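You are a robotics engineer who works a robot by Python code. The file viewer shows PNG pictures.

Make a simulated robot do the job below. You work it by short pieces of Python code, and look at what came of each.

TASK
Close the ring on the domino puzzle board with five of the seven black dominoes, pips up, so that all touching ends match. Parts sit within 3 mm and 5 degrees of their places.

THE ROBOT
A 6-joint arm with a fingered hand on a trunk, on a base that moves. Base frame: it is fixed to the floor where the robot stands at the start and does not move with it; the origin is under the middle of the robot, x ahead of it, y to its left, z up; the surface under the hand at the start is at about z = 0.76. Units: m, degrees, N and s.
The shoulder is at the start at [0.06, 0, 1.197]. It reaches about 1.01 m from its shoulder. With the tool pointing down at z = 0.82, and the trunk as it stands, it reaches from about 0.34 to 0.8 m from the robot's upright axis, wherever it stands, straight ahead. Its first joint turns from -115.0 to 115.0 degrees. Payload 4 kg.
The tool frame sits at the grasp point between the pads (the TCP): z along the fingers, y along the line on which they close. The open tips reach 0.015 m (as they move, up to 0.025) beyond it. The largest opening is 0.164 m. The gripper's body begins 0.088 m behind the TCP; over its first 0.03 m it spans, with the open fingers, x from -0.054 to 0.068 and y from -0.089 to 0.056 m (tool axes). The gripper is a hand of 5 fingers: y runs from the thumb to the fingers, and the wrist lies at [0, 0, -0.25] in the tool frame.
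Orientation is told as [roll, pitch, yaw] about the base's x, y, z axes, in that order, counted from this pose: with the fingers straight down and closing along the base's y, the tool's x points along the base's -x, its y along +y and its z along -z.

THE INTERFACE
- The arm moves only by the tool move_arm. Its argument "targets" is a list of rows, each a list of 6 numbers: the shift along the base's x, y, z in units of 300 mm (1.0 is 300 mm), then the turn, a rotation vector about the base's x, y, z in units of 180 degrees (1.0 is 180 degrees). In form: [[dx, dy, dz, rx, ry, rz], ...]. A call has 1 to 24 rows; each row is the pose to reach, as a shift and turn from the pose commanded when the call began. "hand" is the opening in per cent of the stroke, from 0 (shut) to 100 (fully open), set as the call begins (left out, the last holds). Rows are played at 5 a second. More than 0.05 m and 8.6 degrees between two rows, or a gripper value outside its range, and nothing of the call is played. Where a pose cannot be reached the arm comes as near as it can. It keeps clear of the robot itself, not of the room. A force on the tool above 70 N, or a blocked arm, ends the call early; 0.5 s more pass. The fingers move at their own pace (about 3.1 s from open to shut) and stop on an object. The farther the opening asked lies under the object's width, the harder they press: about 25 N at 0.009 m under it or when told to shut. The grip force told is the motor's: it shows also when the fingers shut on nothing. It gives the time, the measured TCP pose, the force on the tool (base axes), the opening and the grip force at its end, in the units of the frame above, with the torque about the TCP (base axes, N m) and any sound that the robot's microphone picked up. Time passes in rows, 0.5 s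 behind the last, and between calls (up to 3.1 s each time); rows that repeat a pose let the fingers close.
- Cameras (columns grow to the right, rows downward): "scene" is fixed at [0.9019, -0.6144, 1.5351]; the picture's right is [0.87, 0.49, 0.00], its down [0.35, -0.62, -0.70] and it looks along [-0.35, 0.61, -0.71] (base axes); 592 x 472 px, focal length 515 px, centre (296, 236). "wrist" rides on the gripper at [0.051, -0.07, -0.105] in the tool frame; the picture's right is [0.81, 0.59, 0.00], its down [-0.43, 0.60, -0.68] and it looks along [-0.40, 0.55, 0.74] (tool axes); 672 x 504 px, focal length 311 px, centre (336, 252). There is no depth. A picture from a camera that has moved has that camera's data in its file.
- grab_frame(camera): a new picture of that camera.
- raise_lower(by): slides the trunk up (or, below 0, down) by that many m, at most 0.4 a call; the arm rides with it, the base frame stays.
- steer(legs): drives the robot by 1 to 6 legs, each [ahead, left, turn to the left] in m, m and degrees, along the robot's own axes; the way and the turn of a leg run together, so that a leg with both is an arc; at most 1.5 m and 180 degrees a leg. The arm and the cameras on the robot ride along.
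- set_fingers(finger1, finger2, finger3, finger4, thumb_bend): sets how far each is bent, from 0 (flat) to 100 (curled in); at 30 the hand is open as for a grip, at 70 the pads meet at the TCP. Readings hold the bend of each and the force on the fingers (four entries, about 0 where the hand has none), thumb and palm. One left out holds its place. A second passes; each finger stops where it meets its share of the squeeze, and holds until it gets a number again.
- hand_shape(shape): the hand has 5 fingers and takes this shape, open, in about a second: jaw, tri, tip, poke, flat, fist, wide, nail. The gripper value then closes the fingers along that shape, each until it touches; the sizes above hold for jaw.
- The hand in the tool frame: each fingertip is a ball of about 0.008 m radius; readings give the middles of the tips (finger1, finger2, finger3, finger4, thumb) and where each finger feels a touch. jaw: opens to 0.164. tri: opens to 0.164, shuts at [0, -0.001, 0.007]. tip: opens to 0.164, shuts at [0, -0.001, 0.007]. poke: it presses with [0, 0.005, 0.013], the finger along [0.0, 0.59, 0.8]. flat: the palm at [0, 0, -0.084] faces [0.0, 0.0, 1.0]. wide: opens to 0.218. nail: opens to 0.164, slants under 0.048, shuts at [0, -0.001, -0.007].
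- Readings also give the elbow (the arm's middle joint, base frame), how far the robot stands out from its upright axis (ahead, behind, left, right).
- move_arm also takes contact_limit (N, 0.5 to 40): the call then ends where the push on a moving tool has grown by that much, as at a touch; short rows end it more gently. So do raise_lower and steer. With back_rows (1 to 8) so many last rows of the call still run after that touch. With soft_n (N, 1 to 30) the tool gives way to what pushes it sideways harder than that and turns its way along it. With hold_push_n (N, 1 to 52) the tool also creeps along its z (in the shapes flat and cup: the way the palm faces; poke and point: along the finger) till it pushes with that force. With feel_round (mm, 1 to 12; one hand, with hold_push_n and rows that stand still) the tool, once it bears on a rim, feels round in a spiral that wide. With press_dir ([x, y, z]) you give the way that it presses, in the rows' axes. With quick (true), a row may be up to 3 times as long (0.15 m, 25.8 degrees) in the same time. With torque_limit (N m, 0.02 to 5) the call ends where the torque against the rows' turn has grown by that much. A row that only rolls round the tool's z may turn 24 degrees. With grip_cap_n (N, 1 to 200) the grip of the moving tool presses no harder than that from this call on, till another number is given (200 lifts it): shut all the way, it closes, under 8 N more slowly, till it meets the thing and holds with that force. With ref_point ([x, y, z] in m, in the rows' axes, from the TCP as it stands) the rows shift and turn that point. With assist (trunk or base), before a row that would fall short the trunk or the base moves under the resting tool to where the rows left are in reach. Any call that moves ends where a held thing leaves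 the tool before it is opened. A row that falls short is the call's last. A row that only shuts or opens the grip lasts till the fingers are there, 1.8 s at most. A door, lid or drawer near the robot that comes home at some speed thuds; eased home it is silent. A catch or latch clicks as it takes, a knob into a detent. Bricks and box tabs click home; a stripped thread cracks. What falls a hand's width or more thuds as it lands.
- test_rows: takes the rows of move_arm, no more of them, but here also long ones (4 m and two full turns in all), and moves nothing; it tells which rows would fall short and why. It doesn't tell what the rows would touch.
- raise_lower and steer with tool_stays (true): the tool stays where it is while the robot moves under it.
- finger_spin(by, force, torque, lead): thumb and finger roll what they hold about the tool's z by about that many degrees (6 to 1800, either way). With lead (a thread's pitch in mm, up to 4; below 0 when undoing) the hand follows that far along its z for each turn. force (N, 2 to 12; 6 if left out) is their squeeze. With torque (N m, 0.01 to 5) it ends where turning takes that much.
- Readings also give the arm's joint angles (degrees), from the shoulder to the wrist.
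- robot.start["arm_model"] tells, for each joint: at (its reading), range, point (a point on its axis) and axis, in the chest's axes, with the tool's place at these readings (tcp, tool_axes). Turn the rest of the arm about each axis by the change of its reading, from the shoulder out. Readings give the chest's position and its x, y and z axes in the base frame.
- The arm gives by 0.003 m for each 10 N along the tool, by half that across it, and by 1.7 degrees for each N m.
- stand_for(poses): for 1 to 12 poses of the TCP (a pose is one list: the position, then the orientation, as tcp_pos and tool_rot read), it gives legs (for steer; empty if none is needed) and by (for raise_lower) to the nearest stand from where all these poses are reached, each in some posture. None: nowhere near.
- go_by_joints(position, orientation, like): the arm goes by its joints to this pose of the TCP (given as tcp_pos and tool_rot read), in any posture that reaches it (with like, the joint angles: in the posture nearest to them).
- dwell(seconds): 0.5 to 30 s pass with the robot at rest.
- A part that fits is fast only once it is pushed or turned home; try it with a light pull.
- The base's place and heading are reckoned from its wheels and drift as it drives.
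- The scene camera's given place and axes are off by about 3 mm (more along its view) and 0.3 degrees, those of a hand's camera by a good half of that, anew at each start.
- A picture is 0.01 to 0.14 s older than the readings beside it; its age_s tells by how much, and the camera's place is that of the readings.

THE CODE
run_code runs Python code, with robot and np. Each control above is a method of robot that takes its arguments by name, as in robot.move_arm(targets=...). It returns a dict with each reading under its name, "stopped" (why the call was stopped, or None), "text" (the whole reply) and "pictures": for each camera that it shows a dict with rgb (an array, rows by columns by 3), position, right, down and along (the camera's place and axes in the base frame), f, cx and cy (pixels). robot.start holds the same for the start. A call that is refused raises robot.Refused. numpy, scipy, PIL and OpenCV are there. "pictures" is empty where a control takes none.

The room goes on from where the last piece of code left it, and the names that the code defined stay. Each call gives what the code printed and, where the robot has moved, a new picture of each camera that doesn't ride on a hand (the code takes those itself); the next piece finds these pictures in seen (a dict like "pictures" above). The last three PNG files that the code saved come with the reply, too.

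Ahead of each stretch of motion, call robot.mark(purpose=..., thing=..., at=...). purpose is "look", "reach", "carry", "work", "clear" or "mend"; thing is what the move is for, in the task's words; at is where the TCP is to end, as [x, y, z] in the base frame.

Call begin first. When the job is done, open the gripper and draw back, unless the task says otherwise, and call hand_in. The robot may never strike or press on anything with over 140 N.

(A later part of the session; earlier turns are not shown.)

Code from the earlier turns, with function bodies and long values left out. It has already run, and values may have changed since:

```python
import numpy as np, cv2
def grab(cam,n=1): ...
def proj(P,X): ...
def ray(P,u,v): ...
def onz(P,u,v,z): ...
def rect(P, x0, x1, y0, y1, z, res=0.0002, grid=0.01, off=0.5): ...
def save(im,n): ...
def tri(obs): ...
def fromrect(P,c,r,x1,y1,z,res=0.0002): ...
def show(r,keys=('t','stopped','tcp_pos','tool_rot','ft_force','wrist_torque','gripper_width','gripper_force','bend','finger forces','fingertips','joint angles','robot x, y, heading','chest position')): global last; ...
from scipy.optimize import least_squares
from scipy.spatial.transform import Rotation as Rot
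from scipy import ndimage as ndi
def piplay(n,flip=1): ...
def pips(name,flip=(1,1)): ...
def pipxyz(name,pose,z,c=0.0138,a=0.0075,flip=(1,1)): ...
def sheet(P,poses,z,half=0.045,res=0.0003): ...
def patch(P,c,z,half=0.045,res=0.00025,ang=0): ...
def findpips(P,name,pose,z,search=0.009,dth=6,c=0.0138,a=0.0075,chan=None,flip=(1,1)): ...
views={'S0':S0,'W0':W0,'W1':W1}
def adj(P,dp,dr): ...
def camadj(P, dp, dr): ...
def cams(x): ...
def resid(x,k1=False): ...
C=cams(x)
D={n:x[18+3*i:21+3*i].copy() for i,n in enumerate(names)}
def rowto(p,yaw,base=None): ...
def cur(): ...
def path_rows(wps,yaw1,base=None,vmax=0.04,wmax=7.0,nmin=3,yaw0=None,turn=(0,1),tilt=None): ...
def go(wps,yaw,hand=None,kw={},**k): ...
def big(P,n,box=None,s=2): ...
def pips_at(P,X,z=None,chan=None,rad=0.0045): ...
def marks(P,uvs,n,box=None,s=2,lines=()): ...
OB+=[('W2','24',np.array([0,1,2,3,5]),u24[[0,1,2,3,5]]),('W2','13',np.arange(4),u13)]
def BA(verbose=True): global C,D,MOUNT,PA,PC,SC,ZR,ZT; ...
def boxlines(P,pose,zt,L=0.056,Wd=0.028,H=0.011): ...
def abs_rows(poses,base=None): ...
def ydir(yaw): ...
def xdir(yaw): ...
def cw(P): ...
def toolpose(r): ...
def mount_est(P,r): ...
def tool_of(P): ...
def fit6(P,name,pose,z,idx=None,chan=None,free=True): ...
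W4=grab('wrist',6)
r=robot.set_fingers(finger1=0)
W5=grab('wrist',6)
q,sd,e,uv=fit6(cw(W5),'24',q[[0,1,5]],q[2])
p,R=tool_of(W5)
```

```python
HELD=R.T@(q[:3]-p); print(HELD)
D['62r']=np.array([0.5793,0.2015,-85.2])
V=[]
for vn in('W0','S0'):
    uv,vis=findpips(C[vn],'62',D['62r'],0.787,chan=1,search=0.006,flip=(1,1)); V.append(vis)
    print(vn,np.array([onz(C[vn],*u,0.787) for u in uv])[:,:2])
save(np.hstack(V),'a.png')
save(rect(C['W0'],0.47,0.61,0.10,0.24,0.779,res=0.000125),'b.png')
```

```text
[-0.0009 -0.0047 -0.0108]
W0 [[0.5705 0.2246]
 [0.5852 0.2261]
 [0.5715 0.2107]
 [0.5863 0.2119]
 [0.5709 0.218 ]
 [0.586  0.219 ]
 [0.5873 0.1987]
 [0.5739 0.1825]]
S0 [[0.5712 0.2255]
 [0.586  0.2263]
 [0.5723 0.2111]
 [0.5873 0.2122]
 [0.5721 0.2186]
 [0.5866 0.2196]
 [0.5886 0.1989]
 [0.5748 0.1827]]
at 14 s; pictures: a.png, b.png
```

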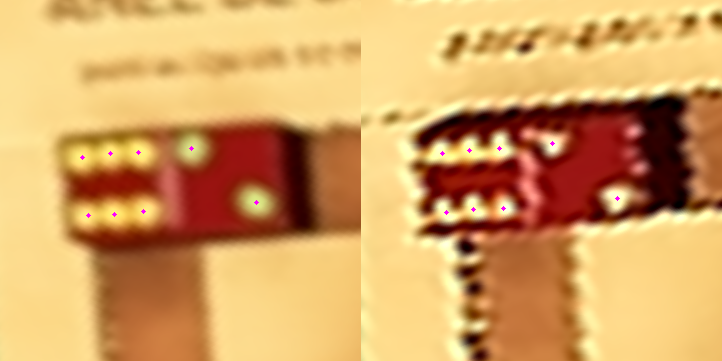

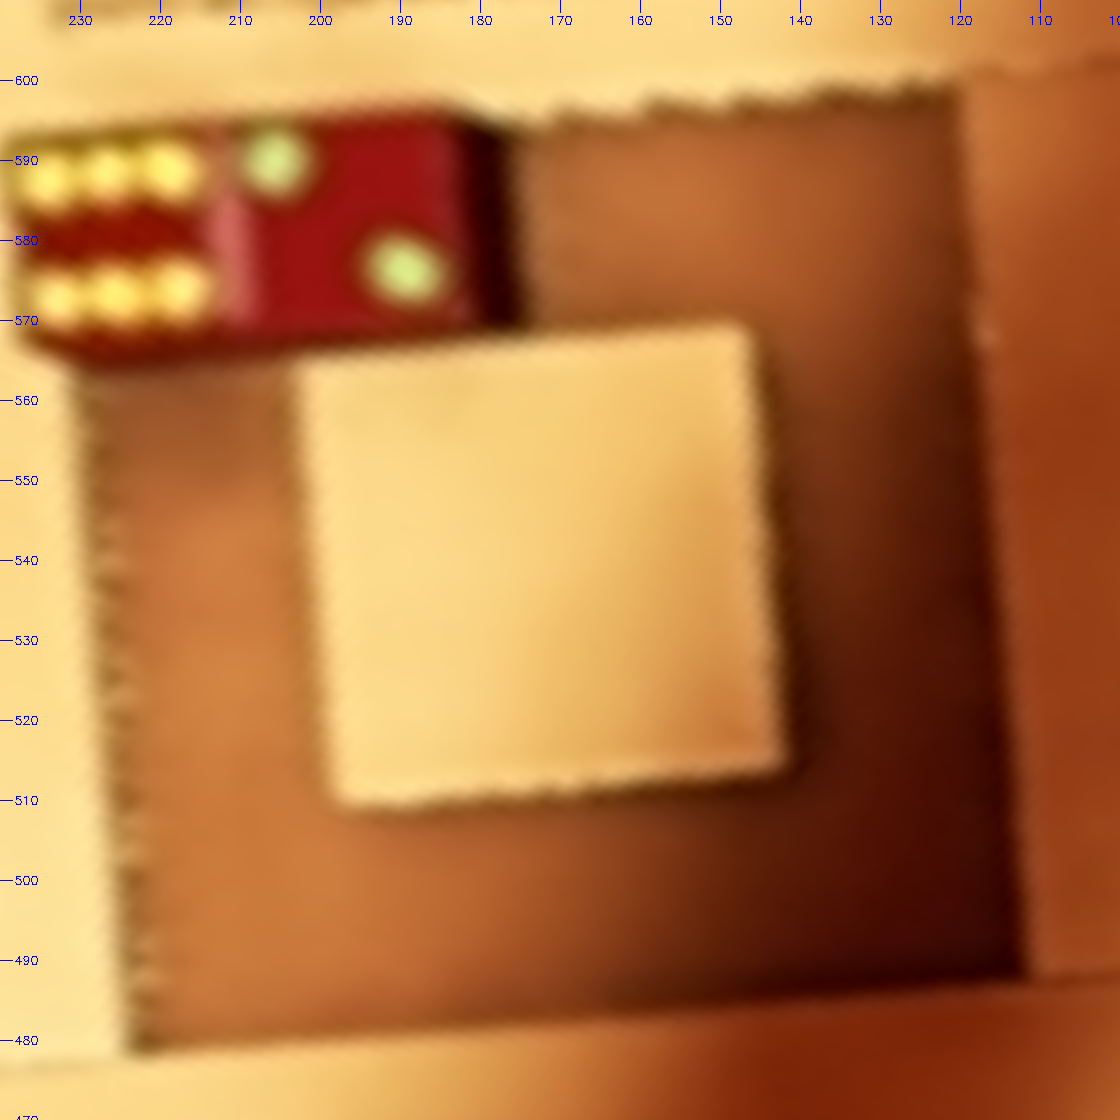

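```python
for vn in('W0','S0'):
    uv,vis=findpips(C[vn],'62',D['62r'],0.787,chan=1,search=0.006); OB.append((vn,'62r',np.arange(8),uv))
def tcp_for(c,yaw,held): return np.array(c[:2])-held[1]*ydir(yaw)+held[0]*xdir(yaw)
g=tcp_for([0.5837,0.1475],-85.3,HELD)
robot.mark(purpose='carry',thing='black domino 2-4',at=[*map(float,g),0.779])
p0=cur()['p']
r=go([[p0[0],p0[1],0.825],[*g,0.835],[*g,0.80]],-85.3,vmax=0.032,turn=(0.12,0.9))
W6=grab('wrist',6); big(W6,'a.png')
```

```text
rows 16
t 18.0
stopped None
tcp_pos [0.5869, 0.1494, 0.8024]
tool_rot [-0.2, -0.2, -85.2]
ft_force [0.9, -0.2, 0.0]
wrist_torque [0.0, 0.0, -0.02]
gripper_width 0.0941
gripper_force 5.5
bend [9.0, 69.0, 69.0, 0.0, 57.0]
finger forces [0.1, 2.8, 2.8, 0.0, 5.4, 0.1]
fingertips [[0.1093, -0.0349, -0.0069], [0.013, 0.0176, -0.0082], [-0.012, 0.0185, -0.0081], [-0.1106, -0.0359, -0.0088], [-0.0004, -0.0231, -0.0083]]
joint angles [-21.5, 40.8, 0.0, 126.4, -0.1, 12.9, 16.9]
robot x, y, heading [0.1684, 0.0034, 0.1]
chest position [0.1671, 0.0096, 1.1962]
+ touch [None, [0.0128, 0.0109, -0.0031], [-0.0136, 0.0111, -0.0034], None, [-0.0003, -0.016, -0.0082]]
+ joints allow a turn about the tool's z of [150.0, -190.0]
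at 18 s; pictures: scene, a.png
```

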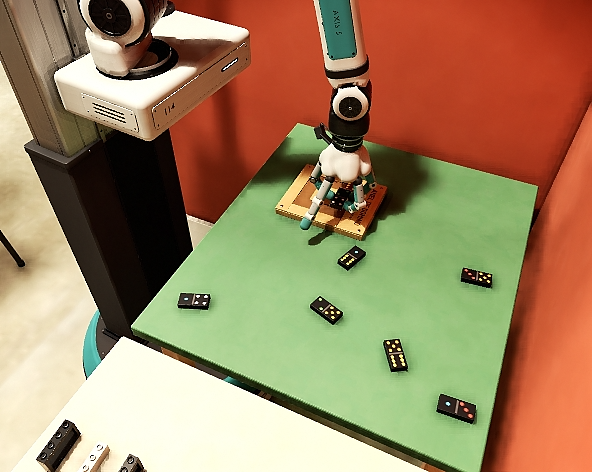

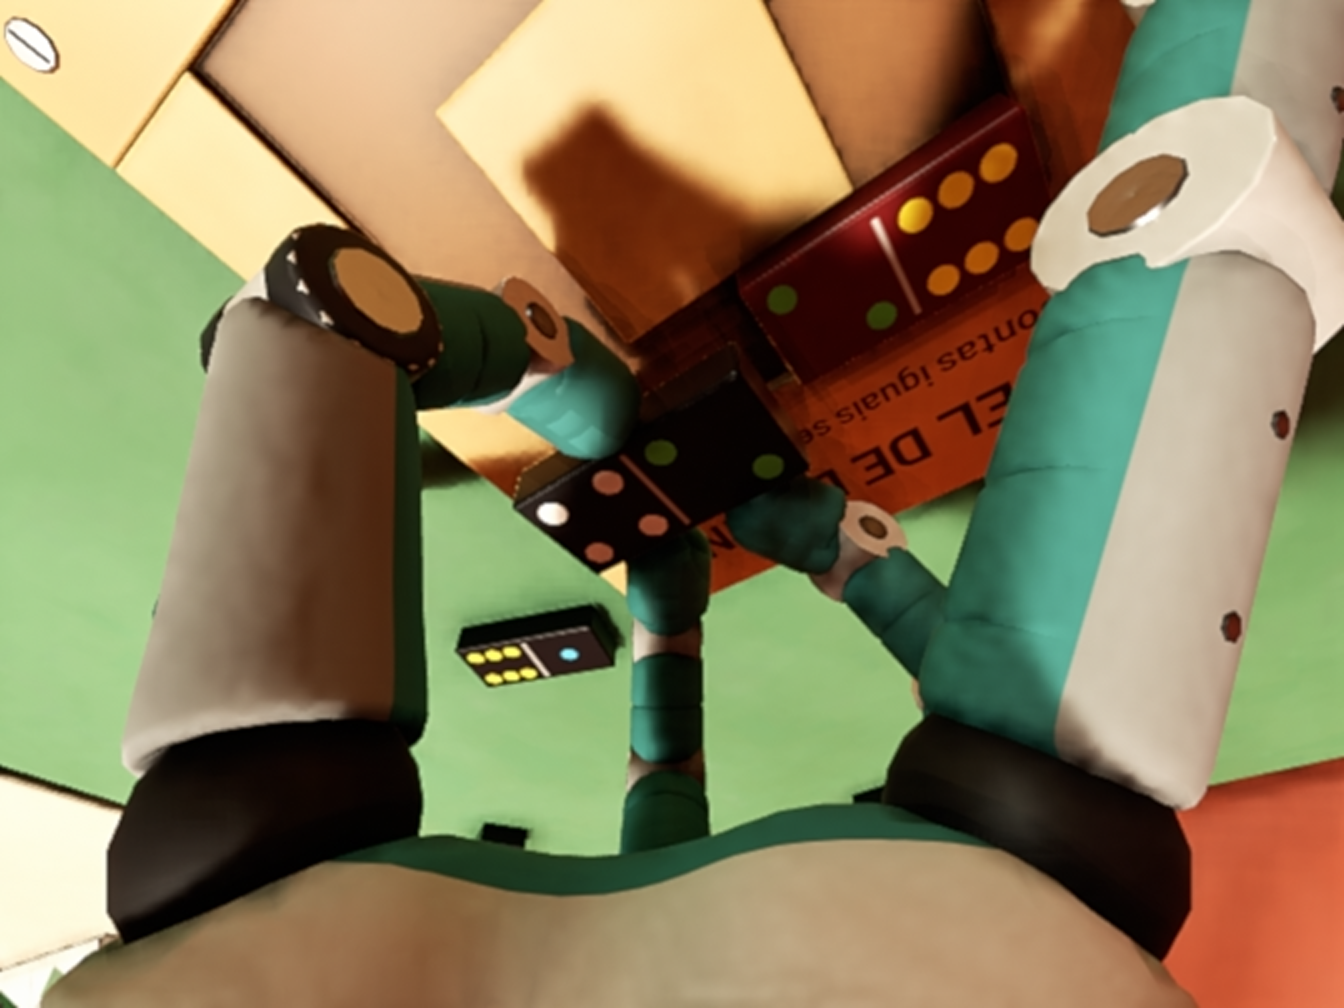

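```python
Q=cw(W6)
qr,sd,e,uvr=fit6(Q,'62',[0.5797,0.2045,-85.3],0.786,idx=[1,2,3,4,5,6,7],chan=1); print(qr,sd,e)
marks(W6,uvr,'a.png',(200,0,560,260),4)
q2,sd,e,uv=fit6(Q,'61',D['61'],ZT,free=False); print(q2,sd,e)
u61=uv
```

```text
[  0.5706   0.2056   0.7977  -2.6734  18.1481 -78.194 ] [0.0001 0.     0.0001 0.2013 0.1535 0.0839] 3.2806526998020518
[ 0.6628  0.0417  0.7709 -0.0002  0.0001 75.3933] [0.0004 0.0004 0.0003 0.01   0.01   0.1711] 0.12793918168745697
at 18 s; pictures: a.png
```

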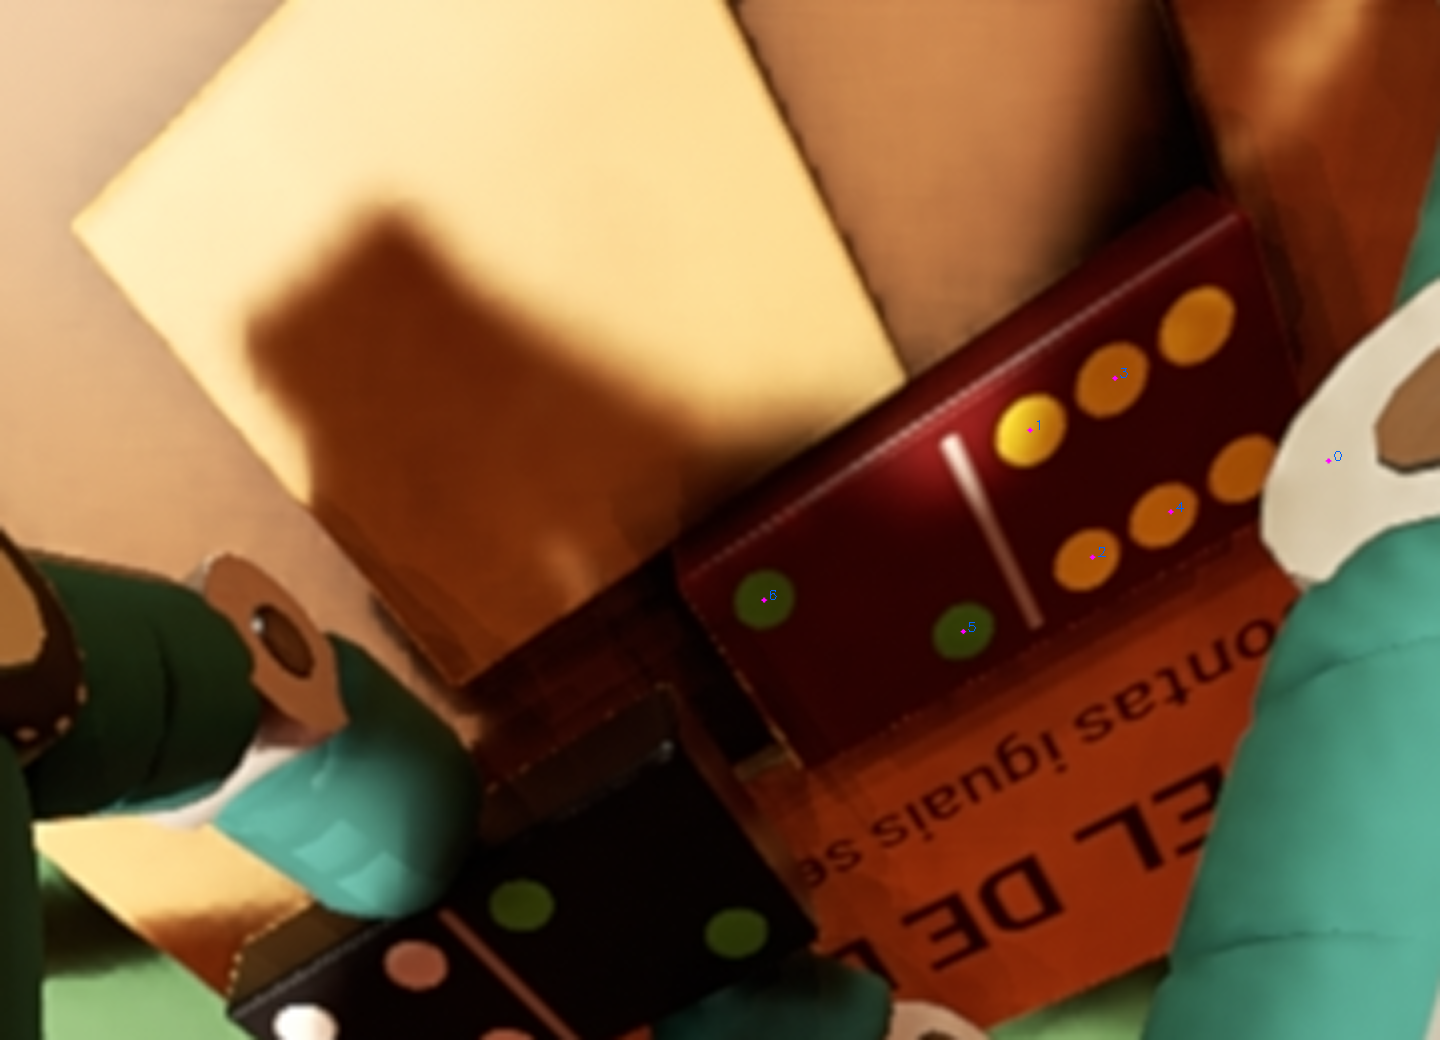

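```python
def pips_at(P,X,z=None,chan=None,rad=0.004):
    out=[]; res=0.0001
    for x_ in X:
        im,n=patch(P,x_,x_[2],half=0.008,res=res); g=im.astype(float).max(2) if chan is None else im[...,chan].astype(float)
        R,Cc=np.mgrid[:2*n+1,:2*n+1]; r0=c0=n
        for it in range(12):
            m=np.hypot(R-r0,Cc-c0)<rad/res
            lo,hi=np.percentile(g[m],15),np.percentile(g[m],75)
            wt=np.clip((g-(lo+0.3*(hi-lo)))/(0.3*(hi-lo)+1e-6),0,1)*m
            r0,c0=(wt*R).sum()/wt.sum(),(wt*Cc).sum()/wt.sum()
        # refine on the steepest edge along rays
        an=np.linspace(0,2*np.pi,36,endpoint=False); rr=np.arange(18,40,0.5); gs=ndi.gaussian_filter(g,1.5)
        for it in range(2):
            prof=ndi.map_coordinates(gs,[r0+np.outer(np.sin(an),rr),c0+np.outer(np.cos(an),rr)],order=1)
            d=np.clip(-np.diff(prof,axis=1),0,None); d=np.clip(d-0.5*d.max(1,keepdims=True),0,None)+1e-9
            re=(d*(rr[:-1]+.25)).sum(1)/d.sum(1)
            s=least_squares(lambda k:k[0]+k[1]*np.sin(an)+k[2]*np.cos(an)-re,[28,0,0],loss='soft_l1').x
            r0+=s[1]; c0+=s[2]
        out.append(proj(P,[x_[0]+(n-r0)*res,x_[1]+(n-c0)*res,x_[2]]))
    return np.array(out)
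ir=[0,2,3,4,5,6,7]
qr,sd,e,uvr=fit6(Q,'62',[0.578,0.2045,-85.3],0.786,idx=ir,chan=1); print(qr,sd,e)
views['W6']=W6; OB+=[('W6','62r',np.array(ir),uvr),('W6','61',np.arange(7),u61)]
BA()
def brect(P,c,ang,z,half=0.07,res=0.000125,gam=0.6):
    im,n=patch(P,c,z,half,res,ang); im=(255*(im/255.)**gam).astype(np.uint8)
    for k in range(-int(half*100),int(half*100)+1):
        j=int(round(n-k*0.01/res)); cv2.line(im,(0,j),(12,j),(0,0,255),1); cv2.putText(im,str(k*10),(14,j+4),0,0.4,(0,0,255),1)
        cv2.line(im,(j,0),(j,12),(0,0,255),1); cv2.putText(im,str(k*10),(j-10,24),0,0.4,(0,0,255),1)
    return im
save(brect(C['W6'],[0.539,0.1722],4.7,ZR-0.008),'a.png')
```

```text
[  0.577    0.2068   0.7856   0.1352   0.2267 -85.2707] [0.0001 0.     0.0001 0.2434 0.277  0.1174] 0.07164665198738078
rms 0.07938591103775283
[ 0.003  -0.0001  0.0006 -0.0026  0.0028 -0.0027  0.0015  0.0008  0.0006 -0.0017  0.0021 -0.0033 -0.001   0.0013 -0.0011  0.7713  0.014   0.0075  0.7854]
[0.0021 0.0018 0.0017 0.0012 0.0019 0.0015 0.0006 0.0013 0.0014 0.0011 0.0016 0.0019 0.0006 0.0011 0.0013 0.0018 0.     0.     0.0018]
pc,pa 14.012925415177948 7.494414268350667
13 [ 0.9431 -0.163   8.7506] [0.0009 0.0007 0.1738]
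24 [  0.8828  -0.0254 -15.0433] [0.0006 0.0005 0.1612]
25 [  0.6787  -0.0955 -13.4833] [0.0007 0.0005 0.1862]
35 [ 0.8963  0.1171 11.2871] [0.0004 0.0004 0.2856]
41 [  0.4561  -0.1991 205.9546] [0.001  0.0009 0.6514]
56 [  0.8235  -0.1208 -53.4465] [0.0008 0.0005 0.1968]
61 [ 0.664   0.044  75.4499] [0.0005 0.0005 0.2258]
62r [  0.5786   0.2084 -85.3037] [0.0005 0.0006 0.1562]
W0 [-0.0056  0.007   0.2599  0.7172  0.3739 -0.0927]
W1 [ 0.049   0.1232 -0.0989  0.1573 -0.7279  0.5989]
W2 [-0.1337 -0.7092  0.3735 -0.4103  0.1049 -0.6209]
W3 [ 0.0134  0.203  -0.2743 -0.076   0.1728  0.3162]
W6 [ 0.06   -0.0191 -0.1459 -0.0355  0.1087  0.115 ]
W2 24 [0. 0.] [0.17 0.08]
W0 62r [0.03 0.03] [0.12 0.1 ]
W6 61 [ 0.02 -0.01] [0.18 0.07]
at 18 s; pictures: a.png
```

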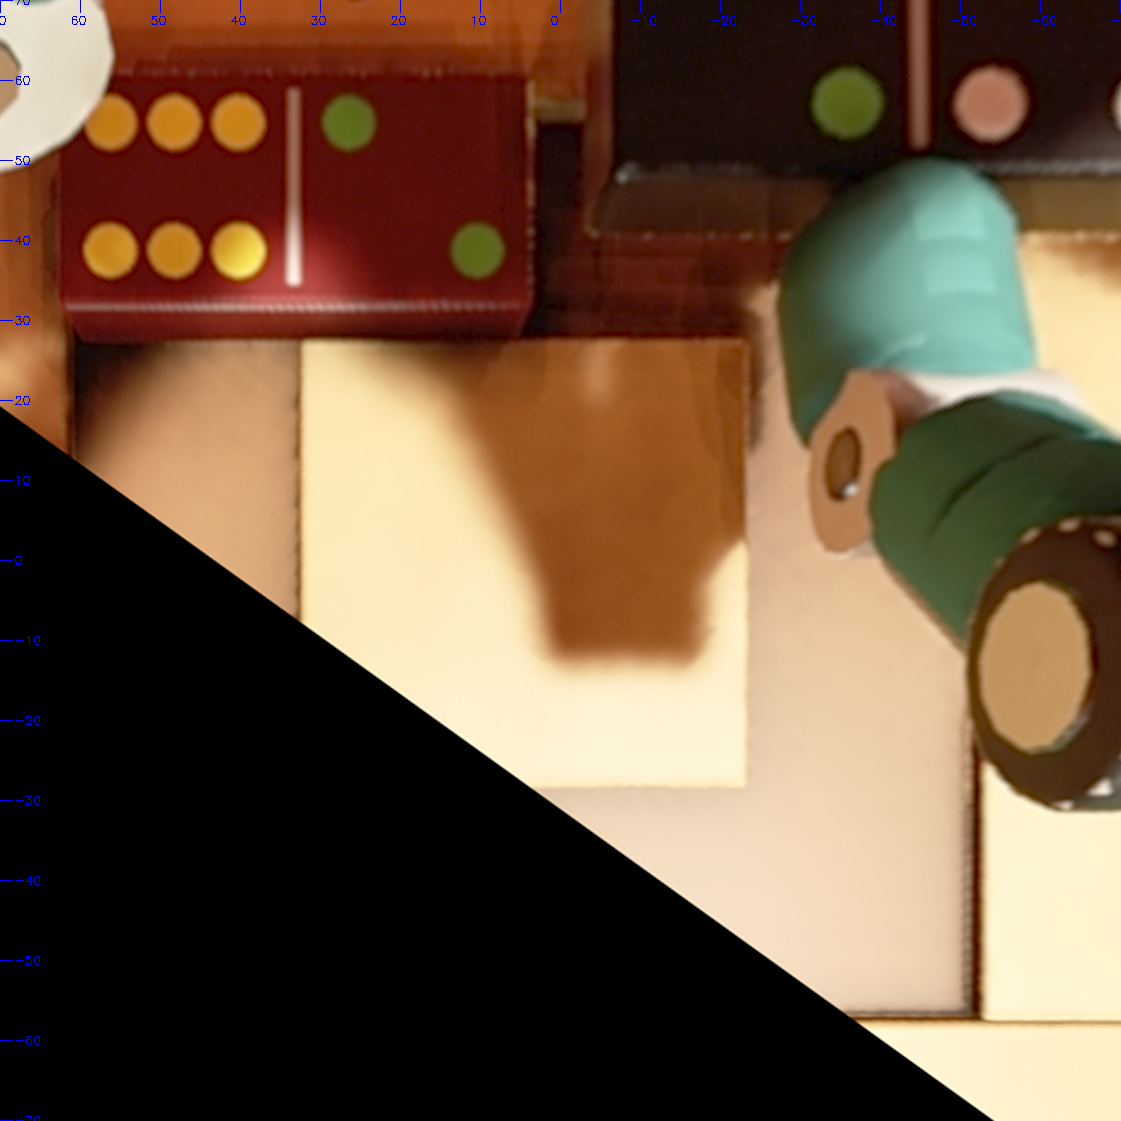

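```python
ANG=4.7; U=np.r_[xdir(ANG)]; Vv=np.r_[ydir(ANG)]
def toB(p,org): d=np.array(p[:2])-org[:2]; return np.array([d@U,d@Vv])*1000
def prof(P,org,z,axis,at,span,half=4.0,chan=None):
    """brightness profile across an edge; axis 'u': profile along u at u=at, averaged over v in span"""
    t=np.arange(-half,half+.01,0.1)+at; s=np.linspace(span[0],span[1],40); T,S_=np.meshgrid(t,s)
    a,b=(T,S_) if axis=='u' else (S_,T)
    XY=org[:2]+a[...,None]*U/1000+b[...,None]*Vv/1000
    uv=proj(P,np.dstack([XY,np.full(T.shape,z)])).astype(np.float32)-0.5
    g=cv2.remap(P['rgb'].astype(np.float32),uv[...,0],uv[...,1],cv2.INTER_CUBIC).mean(0)
    return t,g
def plotprofs(L,n):
    H=220; im=np.full((H*((len(L)+3)//4),1600,3),255,np.uint8)
    for i,(nm,(t,g)) in enumerate(L):
        ox,oy=(i%4)*400,(i//4)*H; X=lambda v:ox+10+(v-t[0])/(t[-1]-t[0])*380
        for k in range(int(np.ceil(t[0])),int(t[-1])+1):
            cv2.line(im,(int(X(k)),oy+15),(int(X(k)),oy+H-20),(210,210,210),1); cv2.putText(im,str(k),(int(X(k))-10,oy+H-6),0,0.4,(0,0,0),1)
        for c,col in enumerate([(255,0,0),(0,160,0),(0,0,255)]):
            y=oy+H-22-g[:,c]/g.max()*(H-42); cv2.polylines(im,[np.stack([X(t),y],1).astype(np.int32)],False,col,1,cv2.LINE_AA)
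        cv2.putText(im,nm,(ox+10,oy+12),0,0.45,(0,0,0),1)
    save(im,n)
red=D['62r']; org=red[:2]-0.04275*U-0.0285*Vv; zr=ZR-0.007; P=C['W6']
print('cam',toB(P['position'],org),P['position'][2]-zr, org)
plotprofs([('isl far',prof(P,org,zr,'u',28,(-25,-5))),('isl near',prof(P,org,zr,'u',-28,(-25,-5))),('isl right',prof(P,org,zr,'v',-28,(-25,0))),('isl left',prof(P,org,zr,'v',28,(-3,24))),
 ('rim far',prof(P,org,zr,'u',56,(-6,-2))),('rim near',prof(P,org,zr,'u',-57,(-53,-43))),('rim right',prof(P,org,zr,'v',-56,(-54,-32))),('rim left',prof(P,org,zr,'v',57,(17,25))),
 ('red far (top plane)',prof(P,org,ZR,'u',57,(5,45))),('red near (top plane)',prof(P,org,ZR,'u',29,(5,50))),('red right (top)',prof(P,org,ZR,'v',0,(33,50))),('red left (top)',prof(P,org,ZR,'v',56,(31,40)))],'a.png')
p,R=tool_of(W6); c=p+R@HELD
q,sd,e,uv=fit6(P,'24',[c[0],c[1],-85.2],c[2]); print(q,sd,e,toB(q,org),q[2]-0.011-zr)
```

```text
cam [-22.233   21.4172] 0.12815392902421052 [0.5383 0.1765]
[  0.5838   0.1502   0.8125  -1.0326   0.4263 -85.3067] [0.0001 0.0001 0.0001 0.2039 0.1497 0.1054] 0.05027976234006048 [ 43.1797 -29.9328] 0.02309565830080762
at 18 s; pictures: a.png
```

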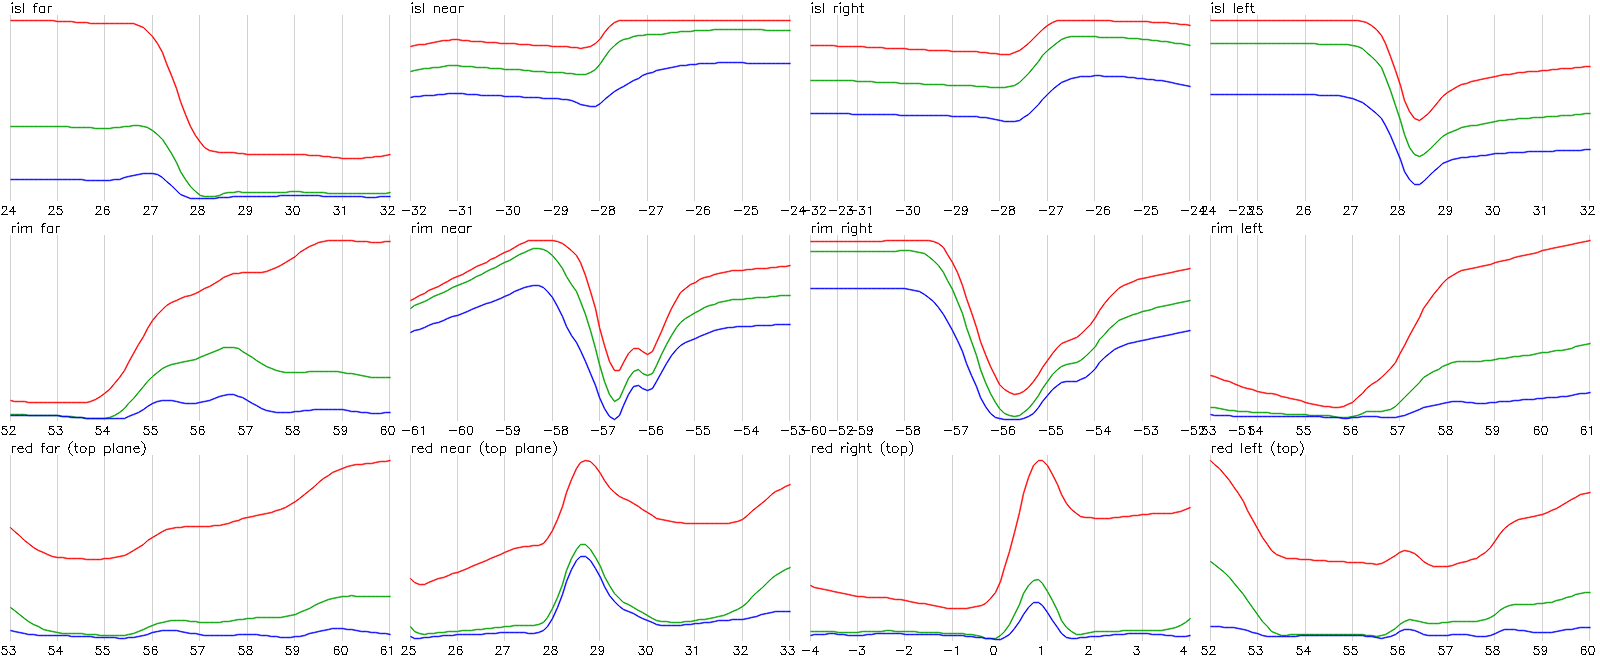

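```python
RING=np.array([-0.2,0.35])   # ring centre relative to (red - (42.75,28.5))
def rel(d,dyaw=0,n=4,hold=0,**kw):
    t=np.arange(1,n+1)/n; f=t if n<3 else (1-np.cos(np.pi*t))/2*0.5+0.5*t
    rows=[[float(v) for v in list(np.array(d)*k/0.3)+[0,0,dyaw*k/180]] for k in list(f)+[1]*hold]
    r=robot.move_arm(targets=rows,**kw); show(r); return r
def B2W(du,dv,dz): return np.r_[(du*U+dv*Vv)/1000,dz/1000]
def look(name,red_idx,idx=None,box=(170,0,600,330),fn='a.png',guess=None):
    global Wl,org,zr,qh,qr
    Wl=grab('wrist',6); P=cw(Wl); p,R=tool_of(Wl); c=p+R@HELD
    yaw=np.degrees(np.arctan2(-R[1,0],-R[0,0]))
    if guess is None: qh,sd,e,uv=fit6(P,name,[c[0],c[1],yaw+HYAW],c[2],idx=idx)
    else: qh,sd,e,uv=fit6(P,name,guess[[0,1,5]],guess[2],idx=idx)
    qr,sd2,e2,uv2=fit6(P,'62',D['62r'],ZR,idx=red_idx,chan=1,free=False)
    org=qr[:2]-0.04275*U-0.0285*Vv+(RING[0]*U+RING[1]*Vv)/1000; zr=qr[2]-0.007
    print('red',qr,round(e2,2)); print('held',qh,round(e,2),'in tool',R.T@(qh[:3]-p)*1000)
    print('=> uv',toB(qh,org).round(2),'bottom over rim',round((qh[2]-0.011-zr)*1000,2),'yaw vs red',round(qh[5]-qr[5],2))
    marks(Wl,np.r_[uv,uv2],fn,box,3)
HYAW=0
rel(B2W(-0.85,1.7,-14),n=4)
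look('24',[0,2,3,4,6,7])
```

```text
t 19.2
stopped None
tcp_pos [0.5876, 0.1501, 0.787]
tool_rot [-0.2, -0.1, -85.1]
ft_force [0.0, -0.7, -0.5]
wrist_torque [0.0, 0.0, 0.01]
gripper_width 0.0941
gripper_force 5.2
bend [9.0, 69.0, 69.0, 0.0, 57.0]
finger forces [0.1, 2.8, 2.7, 0.0, 5.5, 0.0]
fingertips [[0.1093, -0.0349, -0.0069], [0.013, 0.0176, -0.0082], [-0.012, 0.0185, -0.0081], [-0.1106, -0.0359, -0.0088], [-0.0004, -0.0231, -0.0083]]
joint angles [-21.6, 43.3, 0.0, 125.5, 0.0, 11.5, 16.8]
robot x, y, heading [0.1684, 0.0034, 0.1]
chest position [0.1672, 0.0096, 1.1962]
+ touch [None, [0.0127, 0.0109, -0.0025], [-0.0131, 0.0115, -0.0028], None, [-0.0004, -0.0165, -0.0071]]
+ joints allow a turn about the tool's z of [150.0, -190.0]
red [  0.5793   0.2081   0.7846   0.0004   0.     -85.2774] 0.05
held [  0.5843   0.1503   0.7974  -1.0889   0.464  -85.2436] 0.05 in tool [  0.5302  -2.8504 -10.6111]
=> uv [ 43.19 -29.83] bottom over rim 8.77 yaw vs red 0.03
at 19 s; pictures: scene, a.png
```

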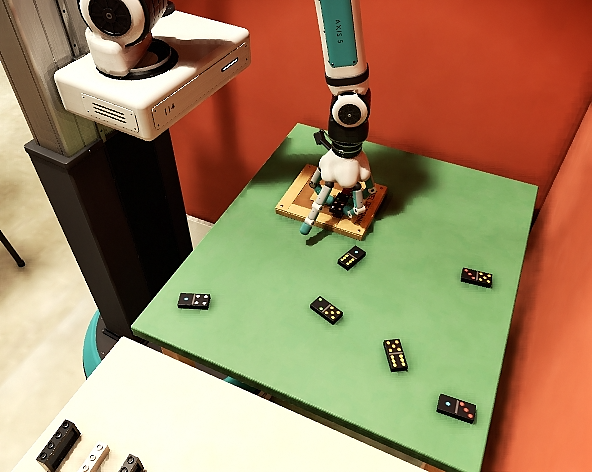

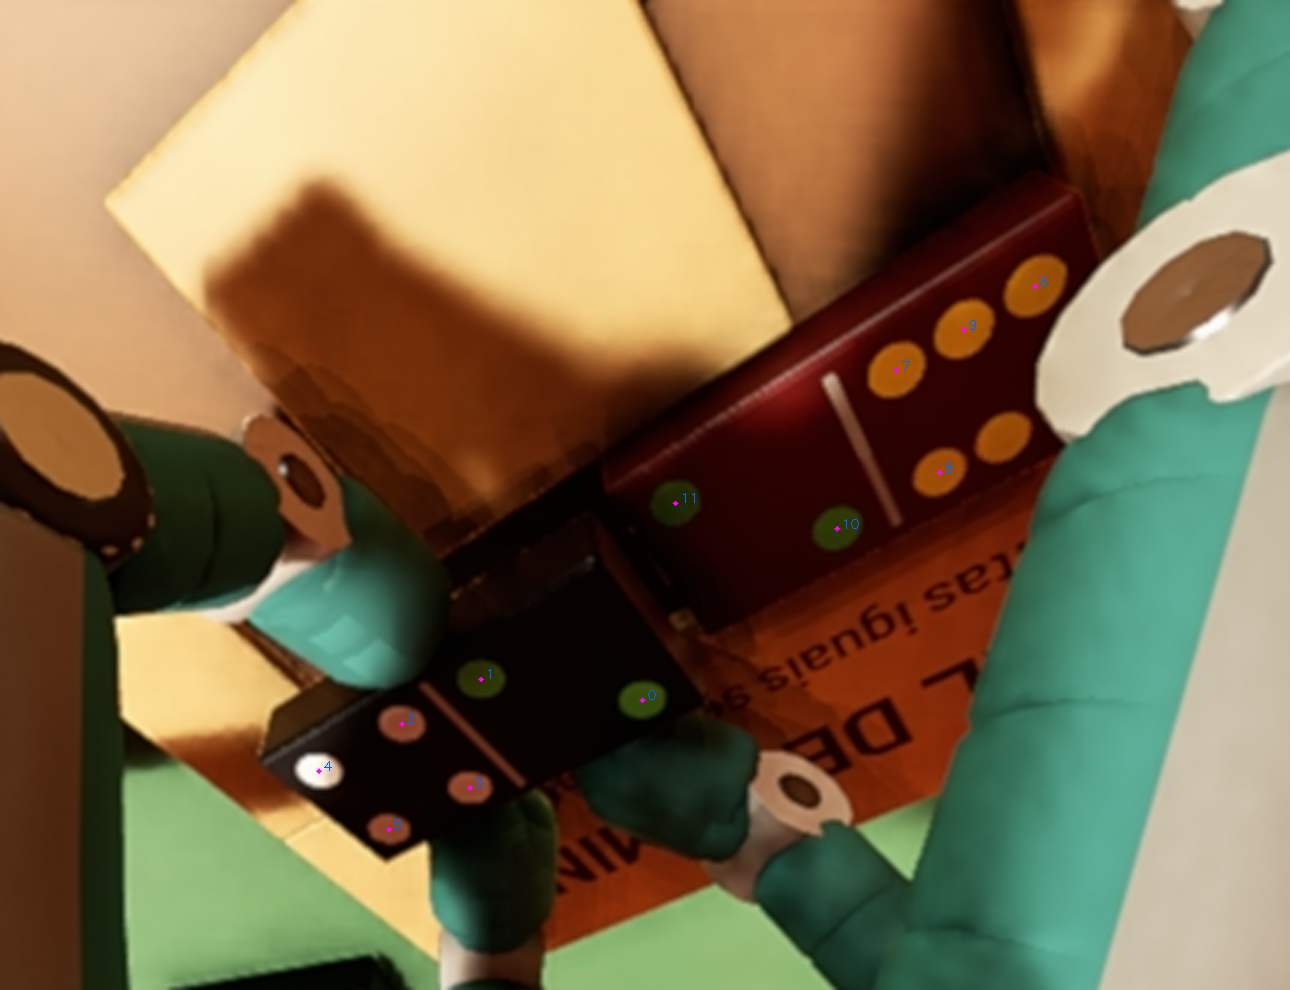

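```python
def bottom(q): return q[:3]-0.011*Rot.from_euler('xyz',q[3:],degrees=True).apply([0,0,1])
HELD=np.array([0.0005,-0.00285,-0.0106])
rel(B2W(-0.5,1.3,-5.5),n=3,contact_limit=2)
look('24',[0,2,3,4,6,7]); print('bottom',toB(bottom(qh),org))
```

```text
t 20.1
stopped None
tcp_pos [0.5861, 0.152, 0.7825]
tool_rot [-0.2, -0.1, -85.1]
ft_force [-1.1, -0.4, 0.3]
wrist_torque [-0.03, -0.02, -0.03]
gripper_width 0.0941
gripper_force 5.8
bend [9.0, 69.0, 69.0, 0.0, 57.0]
finger forces [0.0, 3.0, 2.7, 0.0, 5.7, 0.0]
fingertips [[0.1093, -0.0349, -0.0069], [0.0118, 0.0167, -0.0074], [-0.012, 0.0185, -0.0081], [-0.1106, -0.0359, -0.0088], [-0.0004, -0.0231, -0.0083]]
joint angles [-21.9, 44.1, 0.0, 125.1, -0.1, 10.9, 17.2]
robot x, y, heading [0.1684, 0.0034, 0.1]
chest position [0.1672, 0.0095, 1.1962]
+ touch [None, [0.0128, 0.0106, -0.002], [-0.0131, 0.011, -0.0028], None, [0.0003, -0.0171, -0.0081]]
+ joints allow a turn about the tool's z of [150.0, -190.0]
red [  0.5767   0.2079   0.7896  -0.0212   0.0234 -88.5522] 3.79
held [  0.5839   0.1521   0.7922  -0.9491   0.5797 -85.2836] 0.05 in tool [  0.4282  -2.9102 -10.6387]
=> uv [ 45.56 -28.02] bottom over rim -1.4 yaw vs red 3.27
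bottom [ 45.3768 -27.9124]
at 20 s; pictures: scene, a.png
```

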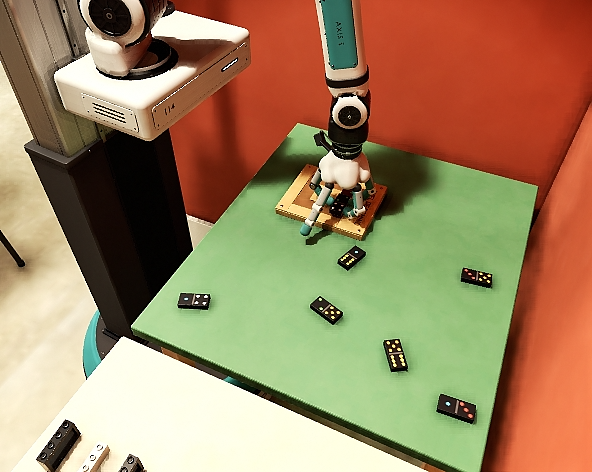

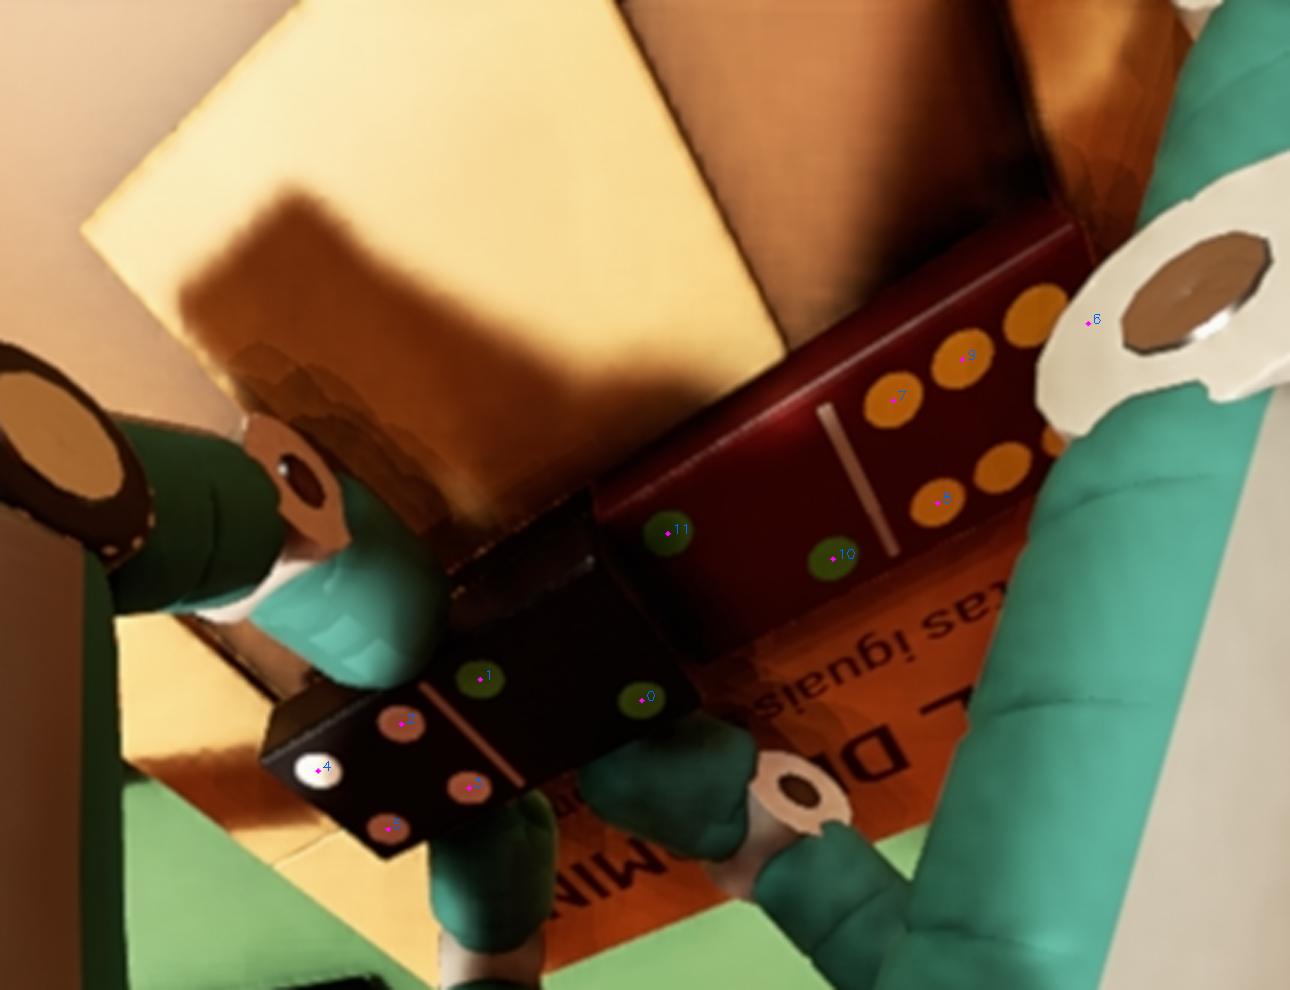

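```python
look('24',[2,3,4,5,6,7]); print('bottom',toB(bottom(qh),org))
save(brect(cw(Wl),org,ANG,zr),'b.png')
```

```text
red [  0.5795   0.208    0.7843   0.0008  -0.     -85.3167] 0.06
held [  0.5839   0.1521   0.7922  -0.9322   0.5721 -85.2729] 0.04 in tool [  0.428   -2.9116 -10.6382]
=> uv [ 42.73 -27.91] bottom over rim 3.95 yaw vs red 0.04
bottom [ 42.5477 -27.7986]
at 20 s; pictures: a.png, b.png
```

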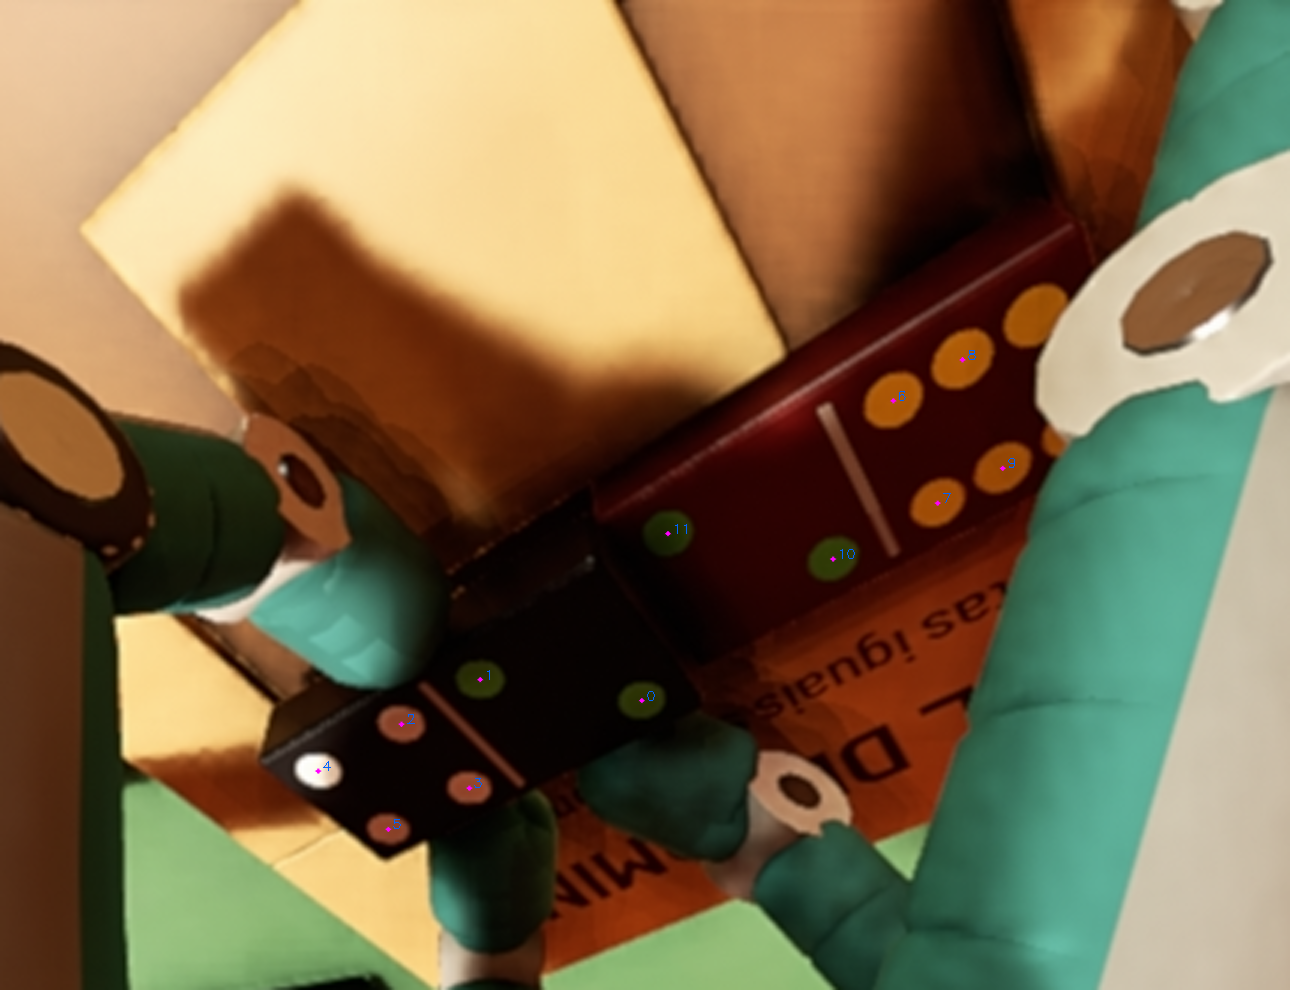

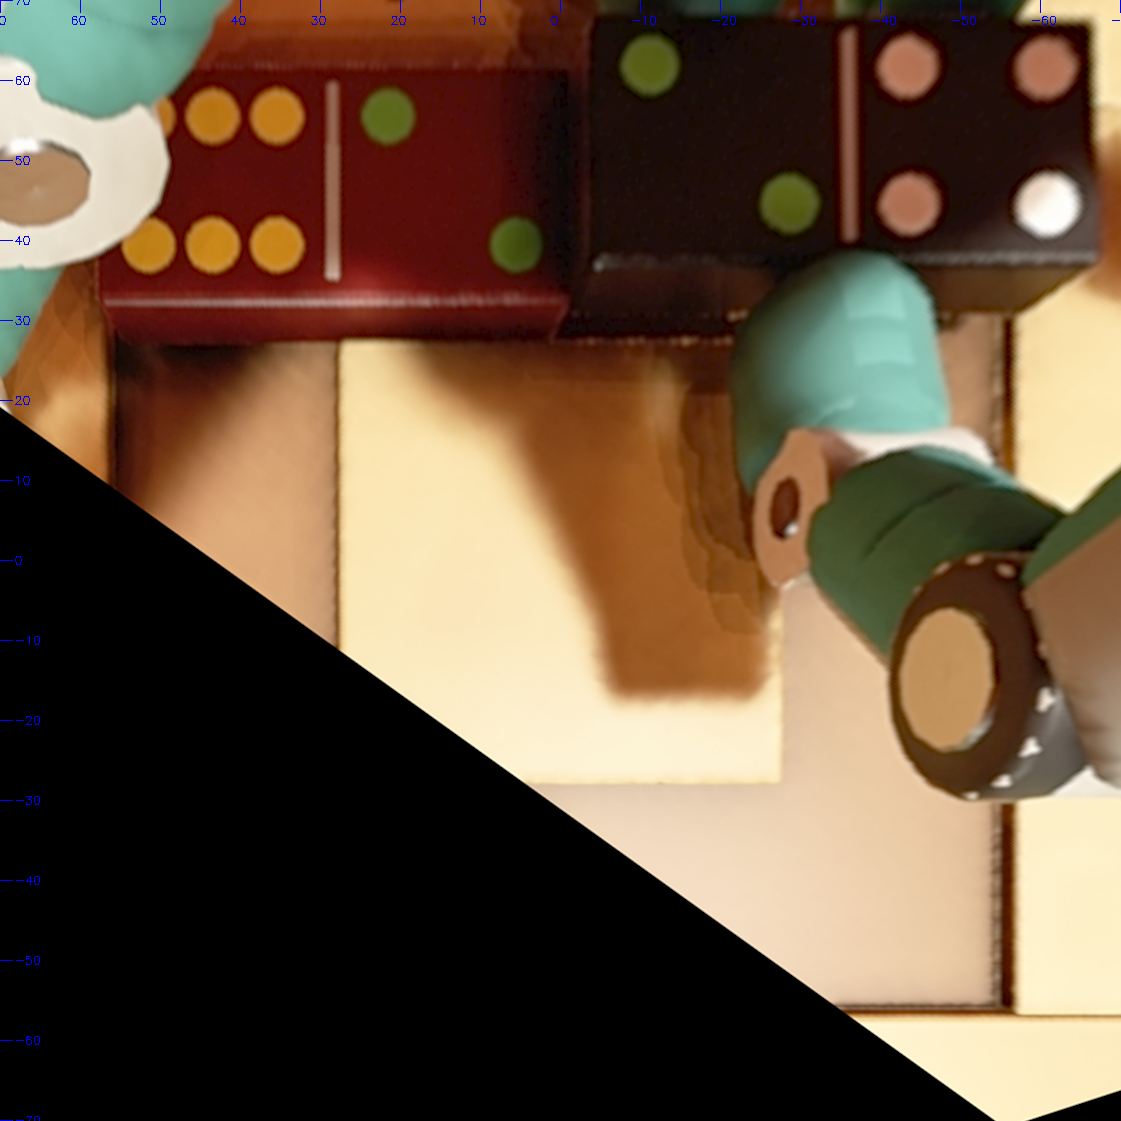

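```python
def down(d,depth,step=1.0,lim=2.5,first=0):
    zs=np.arange(max(step,first),depth+1e-6,step); rows=[]
    for i,z in enumerate(zs):
        f=min(1,(i+1)/2); rows.append([float(v) for v in list(B2W(d[0]*f,d[1]*f,-z)/0.3)+[0,0,(d[2] if len(d)>2 else 0)*f/180]])
    r=robot.move_arm(targets=rows,contact_limit=lim); show(r); return r
down((0,-0.3),8)
look('24',[2,3,4,5,6,7]); print('bottom',toB(bottom(qh),org))
```

```text
t 21.8
stopped stopped in row 6: the force on the tool changed by as much as was asked; the commanded pose now lies on the row's line, as far along as the tool got
tcp_pos [0.5868, 0.1526, 0.7785]
tool_rot [-0.2, -0.1, -85.1]
ft_force [0.0, -1.5, -0.3]
wrist_torque [0.07, 0.01, 0.06]
gripper_width 0.0941
gripper_force 6.0
bend [9.0, 69.0, 69.0, 0.0, 57.0]
finger forces [0.5, 2.0, 3.7, 0.1, 5.4, 0.0]
fingertips [[0.1093, -0.0349, -0.0069], [0.0118, 0.0167, -0.0074], [-0.0131, 0.0184, -0.0076], [-0.1106, -0.0359, -0.0088], [-0.0004, -0.0231, -0.0083]]
joint angles [-21.9, 44.8, 0.0, 124.8, 0.3, 10.6, 16.8]
robot x, y, heading [0.1684, 0.0034, 0.1]
chest position [0.1672, 0.0094, 1.1961]
+ touch [[0.1088, -0.0357, 0.0007], [0.0128, 0.0107, -0.0035], [-0.0132, 0.0122, -0.0029], None, [0.0004, -0.0172, -0.008]]
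+ joints allow a turn about the tool's z of [150.0, -190.0]
+ stopped in row 6 the force on the tool changed by as much as was asked; the commanded pose now lies on the row's line, as far along as the tool got
red [  0.5799   0.2076   0.7846   0.0002  -0.0001 -85.2148] 0.03
held [  0.5843   0.1518   0.7886  -1.1223   0.3185 -85.2269] 0.04 in tool [  0.1703  -2.8411 -10.524 ]
=> uv [ 42.75 -27.85] bottom over rim -0.02 yaw vs red -0.01
bottom [ 42.5306 -27.7848]
at 22 s; pictures: scene, a.png
```

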